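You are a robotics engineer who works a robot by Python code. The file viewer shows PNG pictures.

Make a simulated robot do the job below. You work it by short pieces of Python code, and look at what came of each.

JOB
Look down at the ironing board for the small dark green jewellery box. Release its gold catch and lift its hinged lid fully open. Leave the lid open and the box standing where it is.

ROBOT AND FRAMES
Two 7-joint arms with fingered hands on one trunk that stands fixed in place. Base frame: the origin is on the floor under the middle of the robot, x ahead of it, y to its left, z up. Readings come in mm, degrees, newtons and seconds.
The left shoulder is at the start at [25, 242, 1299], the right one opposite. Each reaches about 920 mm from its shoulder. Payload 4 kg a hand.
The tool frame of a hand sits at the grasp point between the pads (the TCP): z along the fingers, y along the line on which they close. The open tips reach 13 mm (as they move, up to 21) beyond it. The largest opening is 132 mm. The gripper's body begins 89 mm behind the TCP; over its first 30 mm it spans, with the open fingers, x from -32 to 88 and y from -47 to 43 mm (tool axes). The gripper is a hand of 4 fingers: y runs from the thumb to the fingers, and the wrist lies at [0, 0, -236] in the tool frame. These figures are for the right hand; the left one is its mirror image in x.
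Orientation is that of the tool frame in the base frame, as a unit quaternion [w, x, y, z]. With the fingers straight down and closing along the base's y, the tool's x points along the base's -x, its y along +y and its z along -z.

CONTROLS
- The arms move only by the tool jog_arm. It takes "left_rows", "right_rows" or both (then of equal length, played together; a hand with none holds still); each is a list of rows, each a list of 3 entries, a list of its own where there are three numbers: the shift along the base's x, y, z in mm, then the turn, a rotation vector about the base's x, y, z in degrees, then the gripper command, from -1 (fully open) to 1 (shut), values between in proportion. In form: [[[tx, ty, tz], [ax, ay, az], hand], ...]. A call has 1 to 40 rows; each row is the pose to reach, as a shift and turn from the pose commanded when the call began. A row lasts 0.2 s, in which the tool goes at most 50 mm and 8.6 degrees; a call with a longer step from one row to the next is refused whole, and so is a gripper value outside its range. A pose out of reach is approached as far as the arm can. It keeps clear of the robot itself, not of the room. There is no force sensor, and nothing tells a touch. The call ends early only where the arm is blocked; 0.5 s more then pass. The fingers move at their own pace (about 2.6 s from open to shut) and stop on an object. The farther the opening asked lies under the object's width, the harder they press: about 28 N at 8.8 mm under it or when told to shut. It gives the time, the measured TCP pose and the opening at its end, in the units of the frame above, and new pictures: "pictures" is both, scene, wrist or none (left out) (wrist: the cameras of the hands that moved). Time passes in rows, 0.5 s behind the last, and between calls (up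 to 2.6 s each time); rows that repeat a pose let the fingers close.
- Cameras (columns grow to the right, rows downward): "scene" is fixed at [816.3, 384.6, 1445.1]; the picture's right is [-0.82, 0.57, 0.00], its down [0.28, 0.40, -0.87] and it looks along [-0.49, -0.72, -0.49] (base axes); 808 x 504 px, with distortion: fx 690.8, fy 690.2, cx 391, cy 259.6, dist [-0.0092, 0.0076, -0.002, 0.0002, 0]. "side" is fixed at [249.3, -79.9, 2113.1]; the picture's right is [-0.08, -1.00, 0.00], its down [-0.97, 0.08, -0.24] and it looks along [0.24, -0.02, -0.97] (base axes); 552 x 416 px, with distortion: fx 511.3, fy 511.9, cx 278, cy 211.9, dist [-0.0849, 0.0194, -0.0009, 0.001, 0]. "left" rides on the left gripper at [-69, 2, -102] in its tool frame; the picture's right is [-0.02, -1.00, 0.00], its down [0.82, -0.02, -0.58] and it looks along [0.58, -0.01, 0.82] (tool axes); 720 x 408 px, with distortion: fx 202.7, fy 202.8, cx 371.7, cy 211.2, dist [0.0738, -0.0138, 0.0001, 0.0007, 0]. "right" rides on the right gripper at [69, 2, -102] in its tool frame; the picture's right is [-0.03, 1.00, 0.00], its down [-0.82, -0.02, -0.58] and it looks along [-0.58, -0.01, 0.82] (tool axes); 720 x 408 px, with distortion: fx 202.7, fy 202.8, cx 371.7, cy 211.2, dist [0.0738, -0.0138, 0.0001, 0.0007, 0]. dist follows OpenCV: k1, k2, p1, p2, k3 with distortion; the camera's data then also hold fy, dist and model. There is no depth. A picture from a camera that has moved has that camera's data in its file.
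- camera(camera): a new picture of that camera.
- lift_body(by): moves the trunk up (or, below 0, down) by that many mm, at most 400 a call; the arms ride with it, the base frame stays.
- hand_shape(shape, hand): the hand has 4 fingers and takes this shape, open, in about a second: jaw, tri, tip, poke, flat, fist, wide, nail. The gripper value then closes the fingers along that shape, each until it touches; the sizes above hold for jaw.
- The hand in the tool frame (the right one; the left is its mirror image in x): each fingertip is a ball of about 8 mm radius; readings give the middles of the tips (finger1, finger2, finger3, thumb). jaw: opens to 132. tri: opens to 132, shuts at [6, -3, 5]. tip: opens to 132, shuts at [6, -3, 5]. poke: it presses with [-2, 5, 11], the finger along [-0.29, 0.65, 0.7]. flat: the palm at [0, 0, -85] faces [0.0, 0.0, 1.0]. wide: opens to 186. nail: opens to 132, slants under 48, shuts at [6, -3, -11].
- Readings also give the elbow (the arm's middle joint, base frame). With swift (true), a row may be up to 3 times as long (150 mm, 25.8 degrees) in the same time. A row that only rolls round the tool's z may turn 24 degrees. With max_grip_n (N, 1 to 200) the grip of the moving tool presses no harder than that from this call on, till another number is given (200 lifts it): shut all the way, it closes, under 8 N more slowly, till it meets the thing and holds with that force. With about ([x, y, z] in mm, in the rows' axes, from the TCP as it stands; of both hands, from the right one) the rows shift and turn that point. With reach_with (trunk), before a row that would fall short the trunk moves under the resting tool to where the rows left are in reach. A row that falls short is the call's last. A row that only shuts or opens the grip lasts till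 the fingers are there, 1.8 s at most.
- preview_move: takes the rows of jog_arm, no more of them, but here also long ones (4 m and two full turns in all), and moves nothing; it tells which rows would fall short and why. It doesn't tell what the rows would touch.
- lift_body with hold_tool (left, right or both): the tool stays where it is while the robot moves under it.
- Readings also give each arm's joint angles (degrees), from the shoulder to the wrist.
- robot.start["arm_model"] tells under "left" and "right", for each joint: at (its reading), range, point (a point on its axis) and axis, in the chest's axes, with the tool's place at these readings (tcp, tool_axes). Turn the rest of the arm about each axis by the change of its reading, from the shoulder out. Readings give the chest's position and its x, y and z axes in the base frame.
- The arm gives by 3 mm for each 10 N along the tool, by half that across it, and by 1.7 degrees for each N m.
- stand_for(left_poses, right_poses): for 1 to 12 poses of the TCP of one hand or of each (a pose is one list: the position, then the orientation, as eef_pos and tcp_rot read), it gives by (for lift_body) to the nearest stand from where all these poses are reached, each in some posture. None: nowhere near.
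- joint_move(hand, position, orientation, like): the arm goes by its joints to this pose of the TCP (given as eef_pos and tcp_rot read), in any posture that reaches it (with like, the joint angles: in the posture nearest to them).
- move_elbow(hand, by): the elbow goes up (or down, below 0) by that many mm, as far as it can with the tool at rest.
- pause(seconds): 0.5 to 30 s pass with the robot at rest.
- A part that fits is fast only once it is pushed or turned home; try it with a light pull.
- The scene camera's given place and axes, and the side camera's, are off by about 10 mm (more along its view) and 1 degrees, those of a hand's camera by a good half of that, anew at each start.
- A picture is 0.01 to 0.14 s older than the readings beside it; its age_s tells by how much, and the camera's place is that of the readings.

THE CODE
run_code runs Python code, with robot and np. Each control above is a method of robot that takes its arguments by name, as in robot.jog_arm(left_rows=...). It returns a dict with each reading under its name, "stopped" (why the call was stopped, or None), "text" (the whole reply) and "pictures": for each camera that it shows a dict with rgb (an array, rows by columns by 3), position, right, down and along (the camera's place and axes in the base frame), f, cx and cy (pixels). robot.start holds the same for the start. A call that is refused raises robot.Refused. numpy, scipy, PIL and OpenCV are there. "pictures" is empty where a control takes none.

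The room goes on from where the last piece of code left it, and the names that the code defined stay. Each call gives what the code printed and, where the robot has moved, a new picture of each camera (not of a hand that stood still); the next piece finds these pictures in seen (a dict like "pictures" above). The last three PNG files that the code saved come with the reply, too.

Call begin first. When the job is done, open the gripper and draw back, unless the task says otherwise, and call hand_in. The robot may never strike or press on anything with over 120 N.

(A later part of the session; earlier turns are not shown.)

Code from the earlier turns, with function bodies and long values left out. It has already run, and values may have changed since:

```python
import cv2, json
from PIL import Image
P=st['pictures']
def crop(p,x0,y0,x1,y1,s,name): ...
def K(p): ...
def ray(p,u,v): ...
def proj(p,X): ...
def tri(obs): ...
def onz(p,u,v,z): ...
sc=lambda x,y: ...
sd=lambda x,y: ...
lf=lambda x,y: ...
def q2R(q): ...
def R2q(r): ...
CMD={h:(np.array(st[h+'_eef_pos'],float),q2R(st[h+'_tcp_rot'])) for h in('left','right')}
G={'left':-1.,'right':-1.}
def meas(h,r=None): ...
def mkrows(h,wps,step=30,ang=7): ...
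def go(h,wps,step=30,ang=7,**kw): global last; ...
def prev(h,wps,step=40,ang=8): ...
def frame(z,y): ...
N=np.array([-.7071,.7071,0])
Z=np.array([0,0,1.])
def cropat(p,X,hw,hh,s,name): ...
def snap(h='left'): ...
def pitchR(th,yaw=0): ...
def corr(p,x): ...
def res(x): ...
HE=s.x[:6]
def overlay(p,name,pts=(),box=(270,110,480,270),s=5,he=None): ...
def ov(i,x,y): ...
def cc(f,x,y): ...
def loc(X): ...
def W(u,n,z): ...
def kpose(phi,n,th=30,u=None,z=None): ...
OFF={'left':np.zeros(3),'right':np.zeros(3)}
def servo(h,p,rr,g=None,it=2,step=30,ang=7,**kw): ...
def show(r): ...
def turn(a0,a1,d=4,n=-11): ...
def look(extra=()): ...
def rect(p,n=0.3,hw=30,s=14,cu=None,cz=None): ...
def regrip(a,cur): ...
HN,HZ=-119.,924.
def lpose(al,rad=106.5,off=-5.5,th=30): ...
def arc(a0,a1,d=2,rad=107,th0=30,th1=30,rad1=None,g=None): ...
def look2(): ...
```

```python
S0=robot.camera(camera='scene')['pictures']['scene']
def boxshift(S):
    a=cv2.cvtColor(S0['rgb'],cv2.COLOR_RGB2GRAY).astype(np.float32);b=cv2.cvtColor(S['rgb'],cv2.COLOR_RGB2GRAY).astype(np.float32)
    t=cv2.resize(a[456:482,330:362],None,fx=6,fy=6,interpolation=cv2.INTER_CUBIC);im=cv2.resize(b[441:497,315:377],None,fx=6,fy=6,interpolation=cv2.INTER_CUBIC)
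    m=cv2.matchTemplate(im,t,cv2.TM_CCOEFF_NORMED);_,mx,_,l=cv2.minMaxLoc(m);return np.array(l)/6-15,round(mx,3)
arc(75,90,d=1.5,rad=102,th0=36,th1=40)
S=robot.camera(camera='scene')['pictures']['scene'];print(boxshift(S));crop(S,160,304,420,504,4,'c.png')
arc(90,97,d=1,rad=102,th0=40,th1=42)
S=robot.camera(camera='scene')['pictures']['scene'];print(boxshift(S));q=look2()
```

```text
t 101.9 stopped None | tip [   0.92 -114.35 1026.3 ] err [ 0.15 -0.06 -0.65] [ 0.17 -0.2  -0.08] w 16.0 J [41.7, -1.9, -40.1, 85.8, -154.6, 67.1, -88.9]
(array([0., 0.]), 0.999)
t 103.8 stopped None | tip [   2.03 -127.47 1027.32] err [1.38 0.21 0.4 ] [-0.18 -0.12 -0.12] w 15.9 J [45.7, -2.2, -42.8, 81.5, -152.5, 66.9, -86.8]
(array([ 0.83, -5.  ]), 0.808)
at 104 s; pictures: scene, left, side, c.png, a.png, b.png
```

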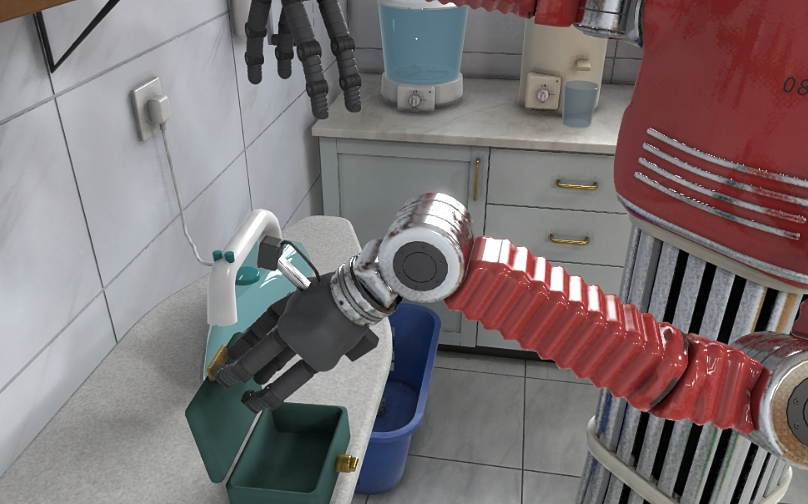

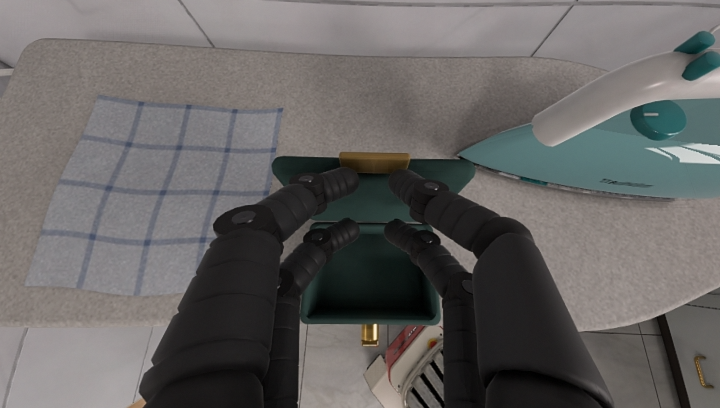

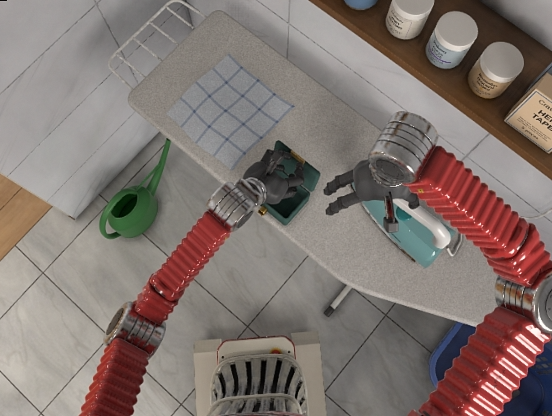

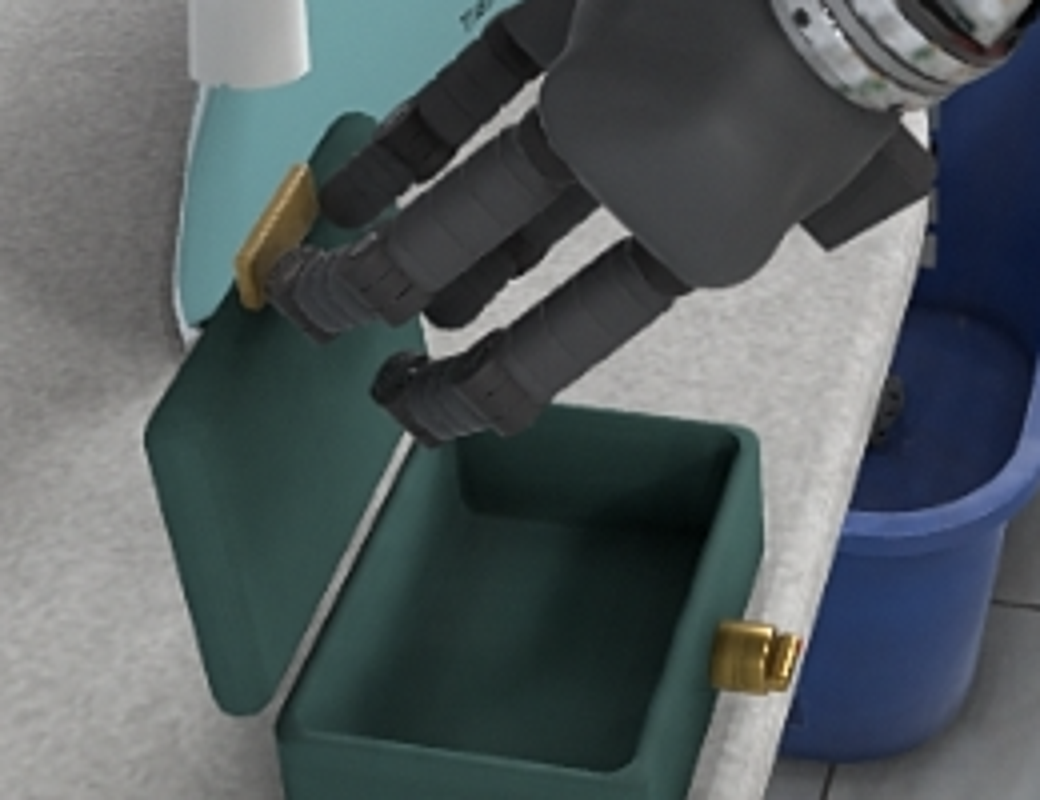

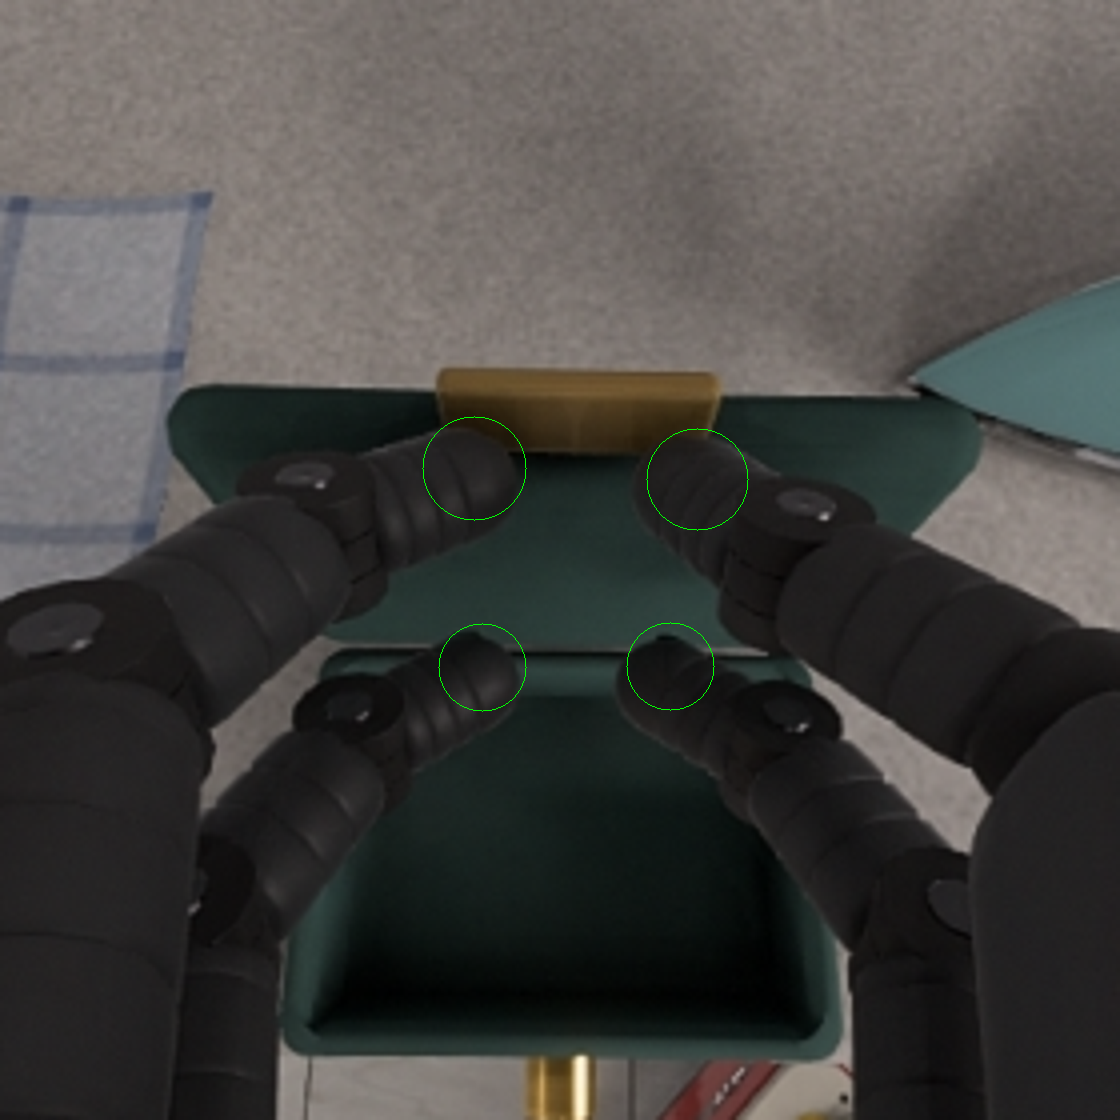

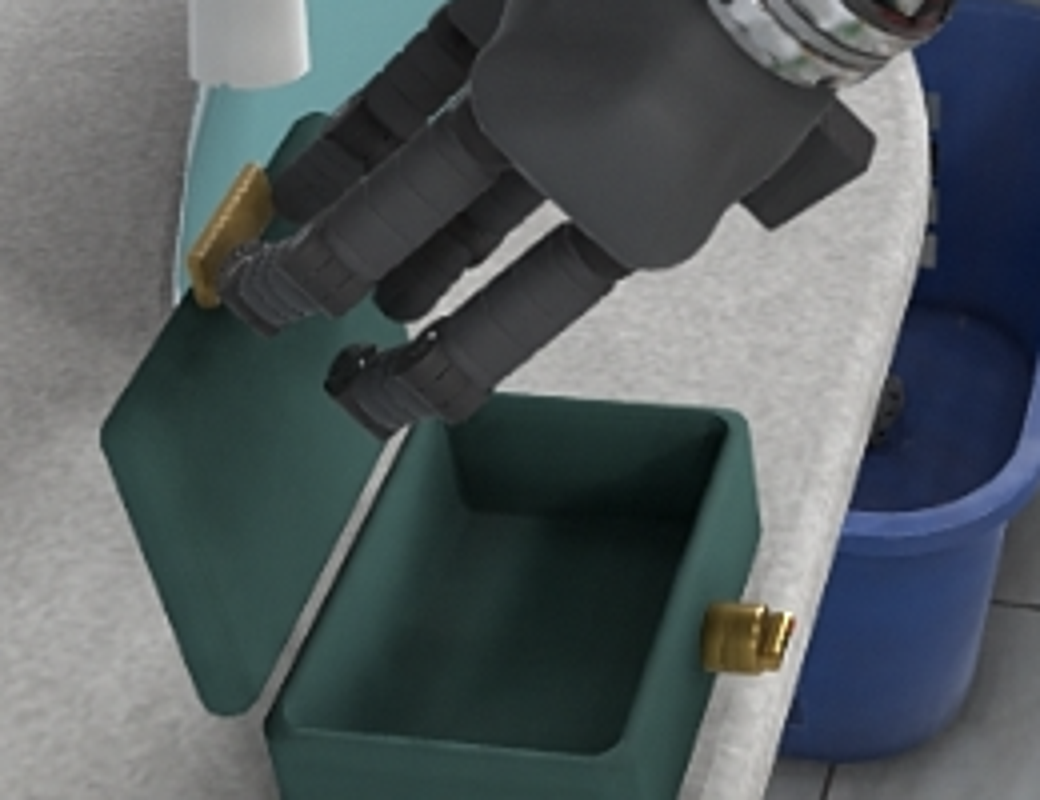

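```python
p0,r0=CMD['left']
go('left',[(p0+N*14,r0)],step=1.2)
S=robot.camera(camera='scene')['pictures']['scene'];print(boxshift(S));crop(S,160,304,420,504,4,'c.png')
go('left',[(p0+N*24,r0)],step=2)
go('left',[(p0+N*70+Z*15,r0)],step=10)
robot.pause(seconds=2)
S1=robot.camera(camera='scene')['pictures']['scene'];print(boxshift(S1));q=look2()
```

```text
t 106.9 stopped None | tip [   0.61 -112.76 1026.42] err [-0.12 -0.28 -0.5 ] [-0.18 -0.12 -0.12] w 15.7 J [44.1, -0.4, -43.0, 85.4, -152.6, 68.1, -85.8]
(array([0., 0.]), 0.995)
t 108.2 stopped None | tip [   2.17 -102.72 1025.82] err [ 0.95  0.84 -1.1 ] [-0.18 -0.12 -0.12] w 15.7 J [43.3, 0.9, -43.0, 87.6, -152.3, 68.9, -85.5]
t 109.7 stopped None | tip [   2.81  -57.39 1044.52] err [1.87 0.82 2.6 ] [-0.18 -0.12 -0.12] w 15.7 J [40.5, 6.2, -42.2, 99.1, -151.1, 74.3, -83.0]
(array([0., 0.]), 0.995)
at 112 s; pictures: scene, left, side, c.png, a.png, b.png
```

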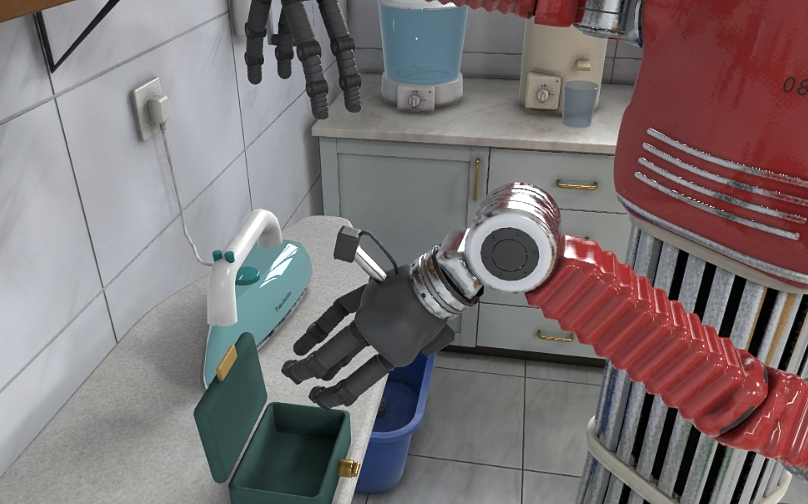

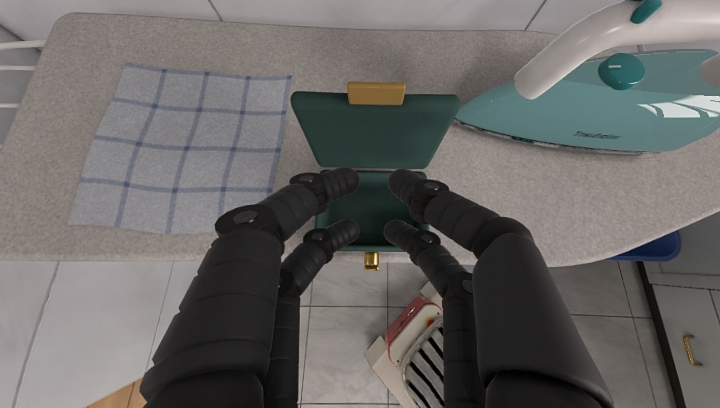

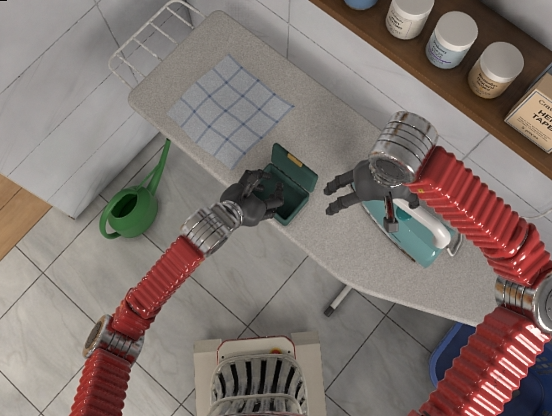

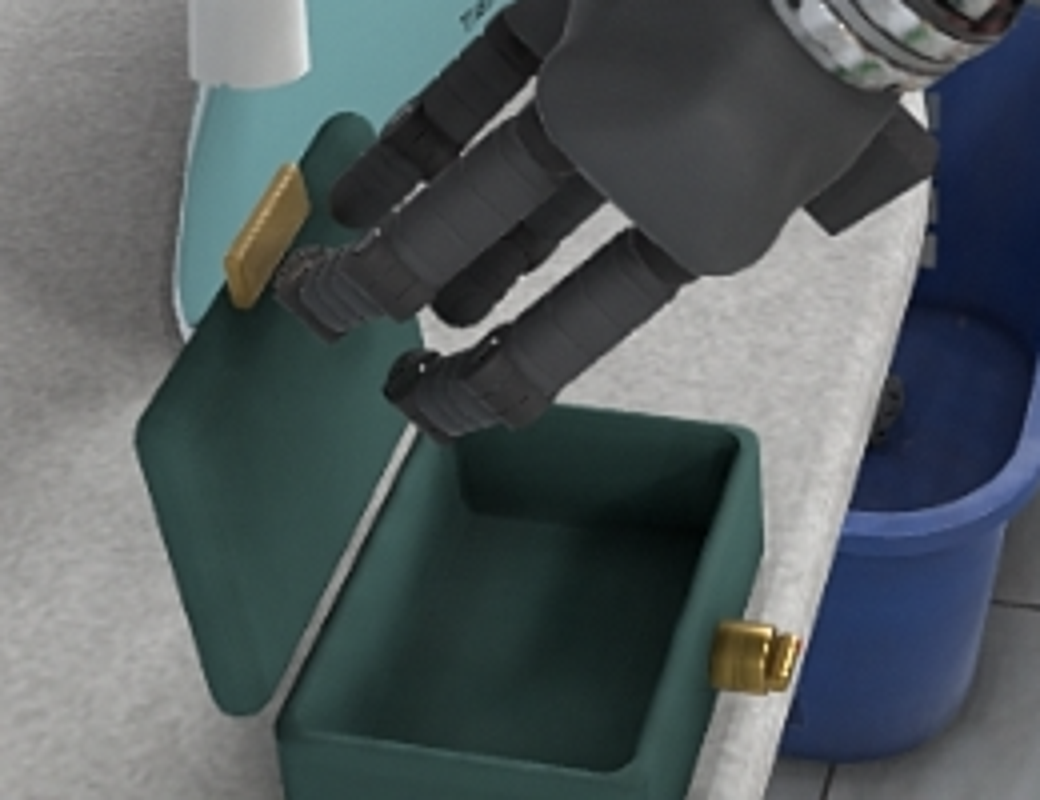

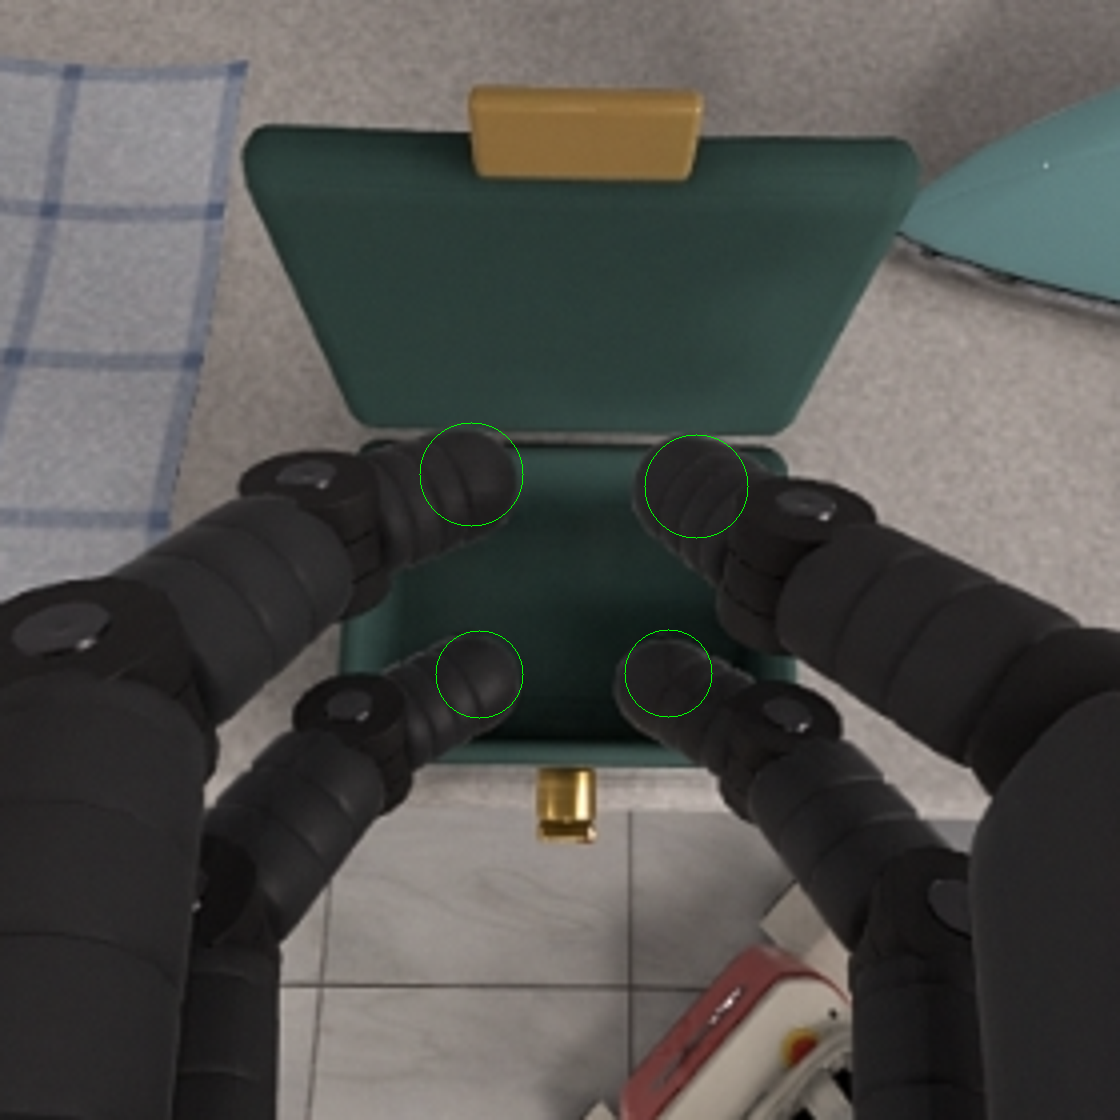

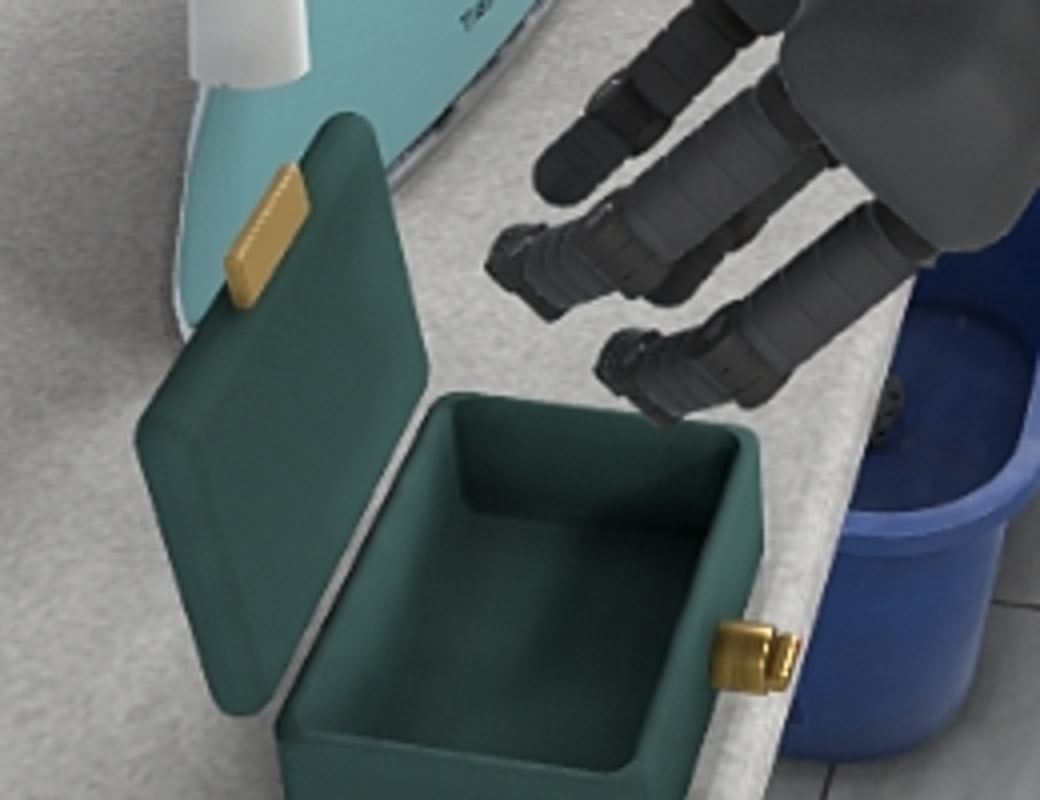

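```python
qa=q
go('left',[(p0+N*170+Z*70,r0)],step=25)
r=robot.hand_shape(shape='jaw',hand='left');last=r
go('left',[(p0+N*190+Z*110,r0,-1.0)]*3,step=25,max_grip_n=200)
robot.pause(seconds=8)
qb=snap()
S2=robot.camera(camera='scene')['pictures']['scene'];print('box shift px',boxshift(S2))
print('lid picture change',np.abs(S2['rgb'][325:480,190:265].astype(float).mean(2)-S1['rgb'][325:480,190:265].astype(float).mean(2)).mean())
qa_=corr(qa,HE)
tl=tri([(qa_,230+472/4-.5,60+90/4-.5),(S1,160+228/4-.5,304+260/4-.5)]);tr=tri([(qa_,230+702/4-.5,60+94/4-.5),(S1,160+293/4-.5,304+164/4-.5)])
m=loc((tl[0]+tr[0])/2);print(m,tl[1],tr[1],'lid angle',np.degrees(np.arctan2(m[2]-HZ,m[1]-HN)-np.arctan2(928.4-HZ,-8-HN)))
Image.fromarray(np.hstack([cv2.resize(x['rgb'][304:504,160:420],None,fx=2.5,fy=2.5) for x in (P['scene'],S2)])).save('a.png')
```

```text
t 113.6 stopped None | tip [   1.11   42.73 1095.92] err [ 0.58 -0.29 -1.  ] [-0.18 -0.12 -0.12] w 15.7 J [36.8, 14.8, -36.5, 121.5, -145.9, 87.9, -78.3]
t 115.6 stopped None | tip [  -0.09   63.03 1137.02] err [-0.47 -0.93  0.1 ] [-0.18 -0.12 -0.12] w 131.8 J [40.1, 14.8, -33.8, 125.9, -142.4, 94.7, -75.8]
box shift px (array([0., 0.]), 0.994)
lid picture change 1.7988817204301075
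[   1.75 -131.79 1034.7 ] [0.6, 0.6] [0.1, 0.1] lid angle 94.32316738196954
at 124 s; pictures: scene, left, side, a.png
```

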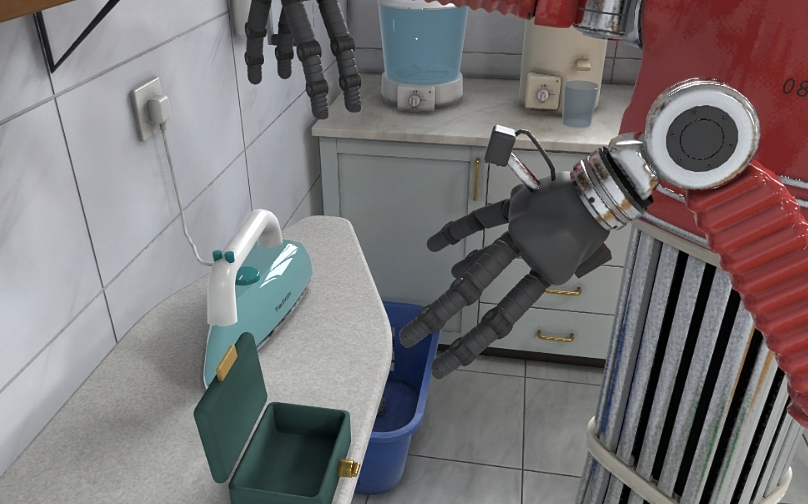

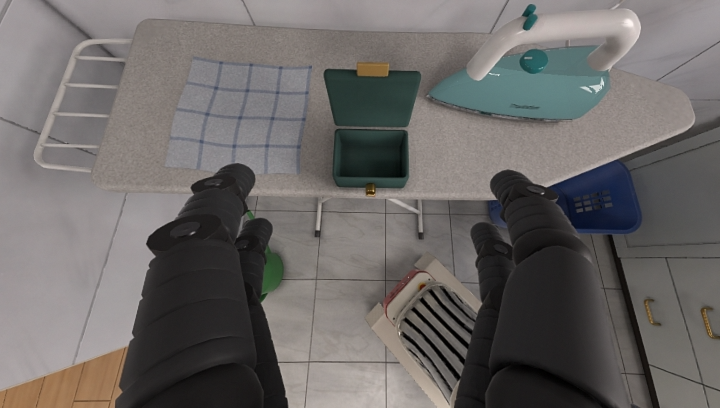

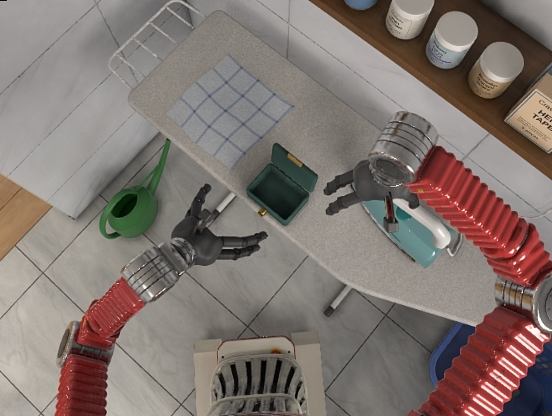

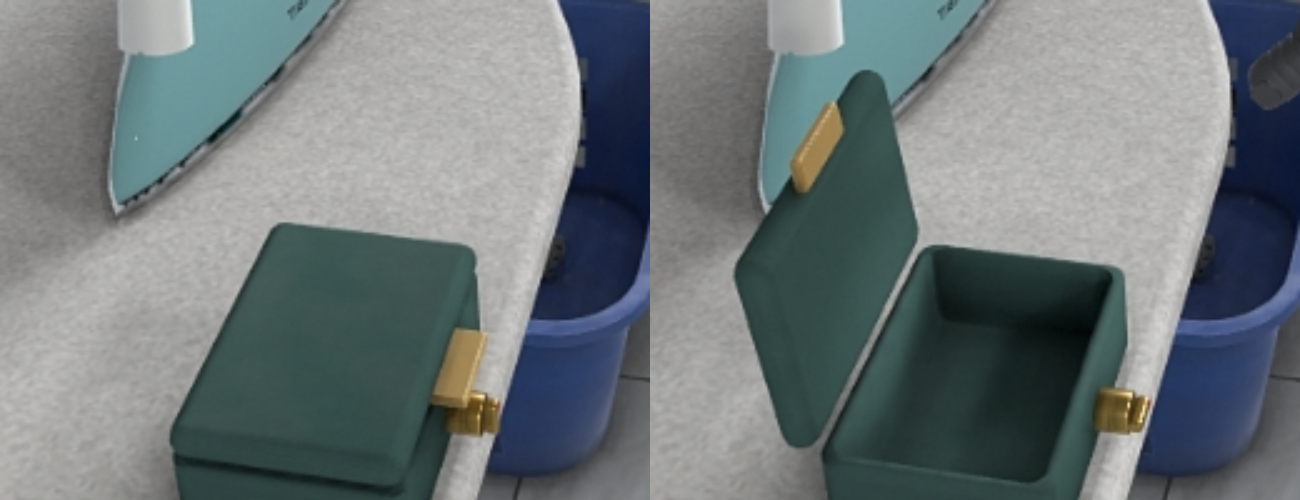

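Request:
hand_in()

```text
Handed in.
```

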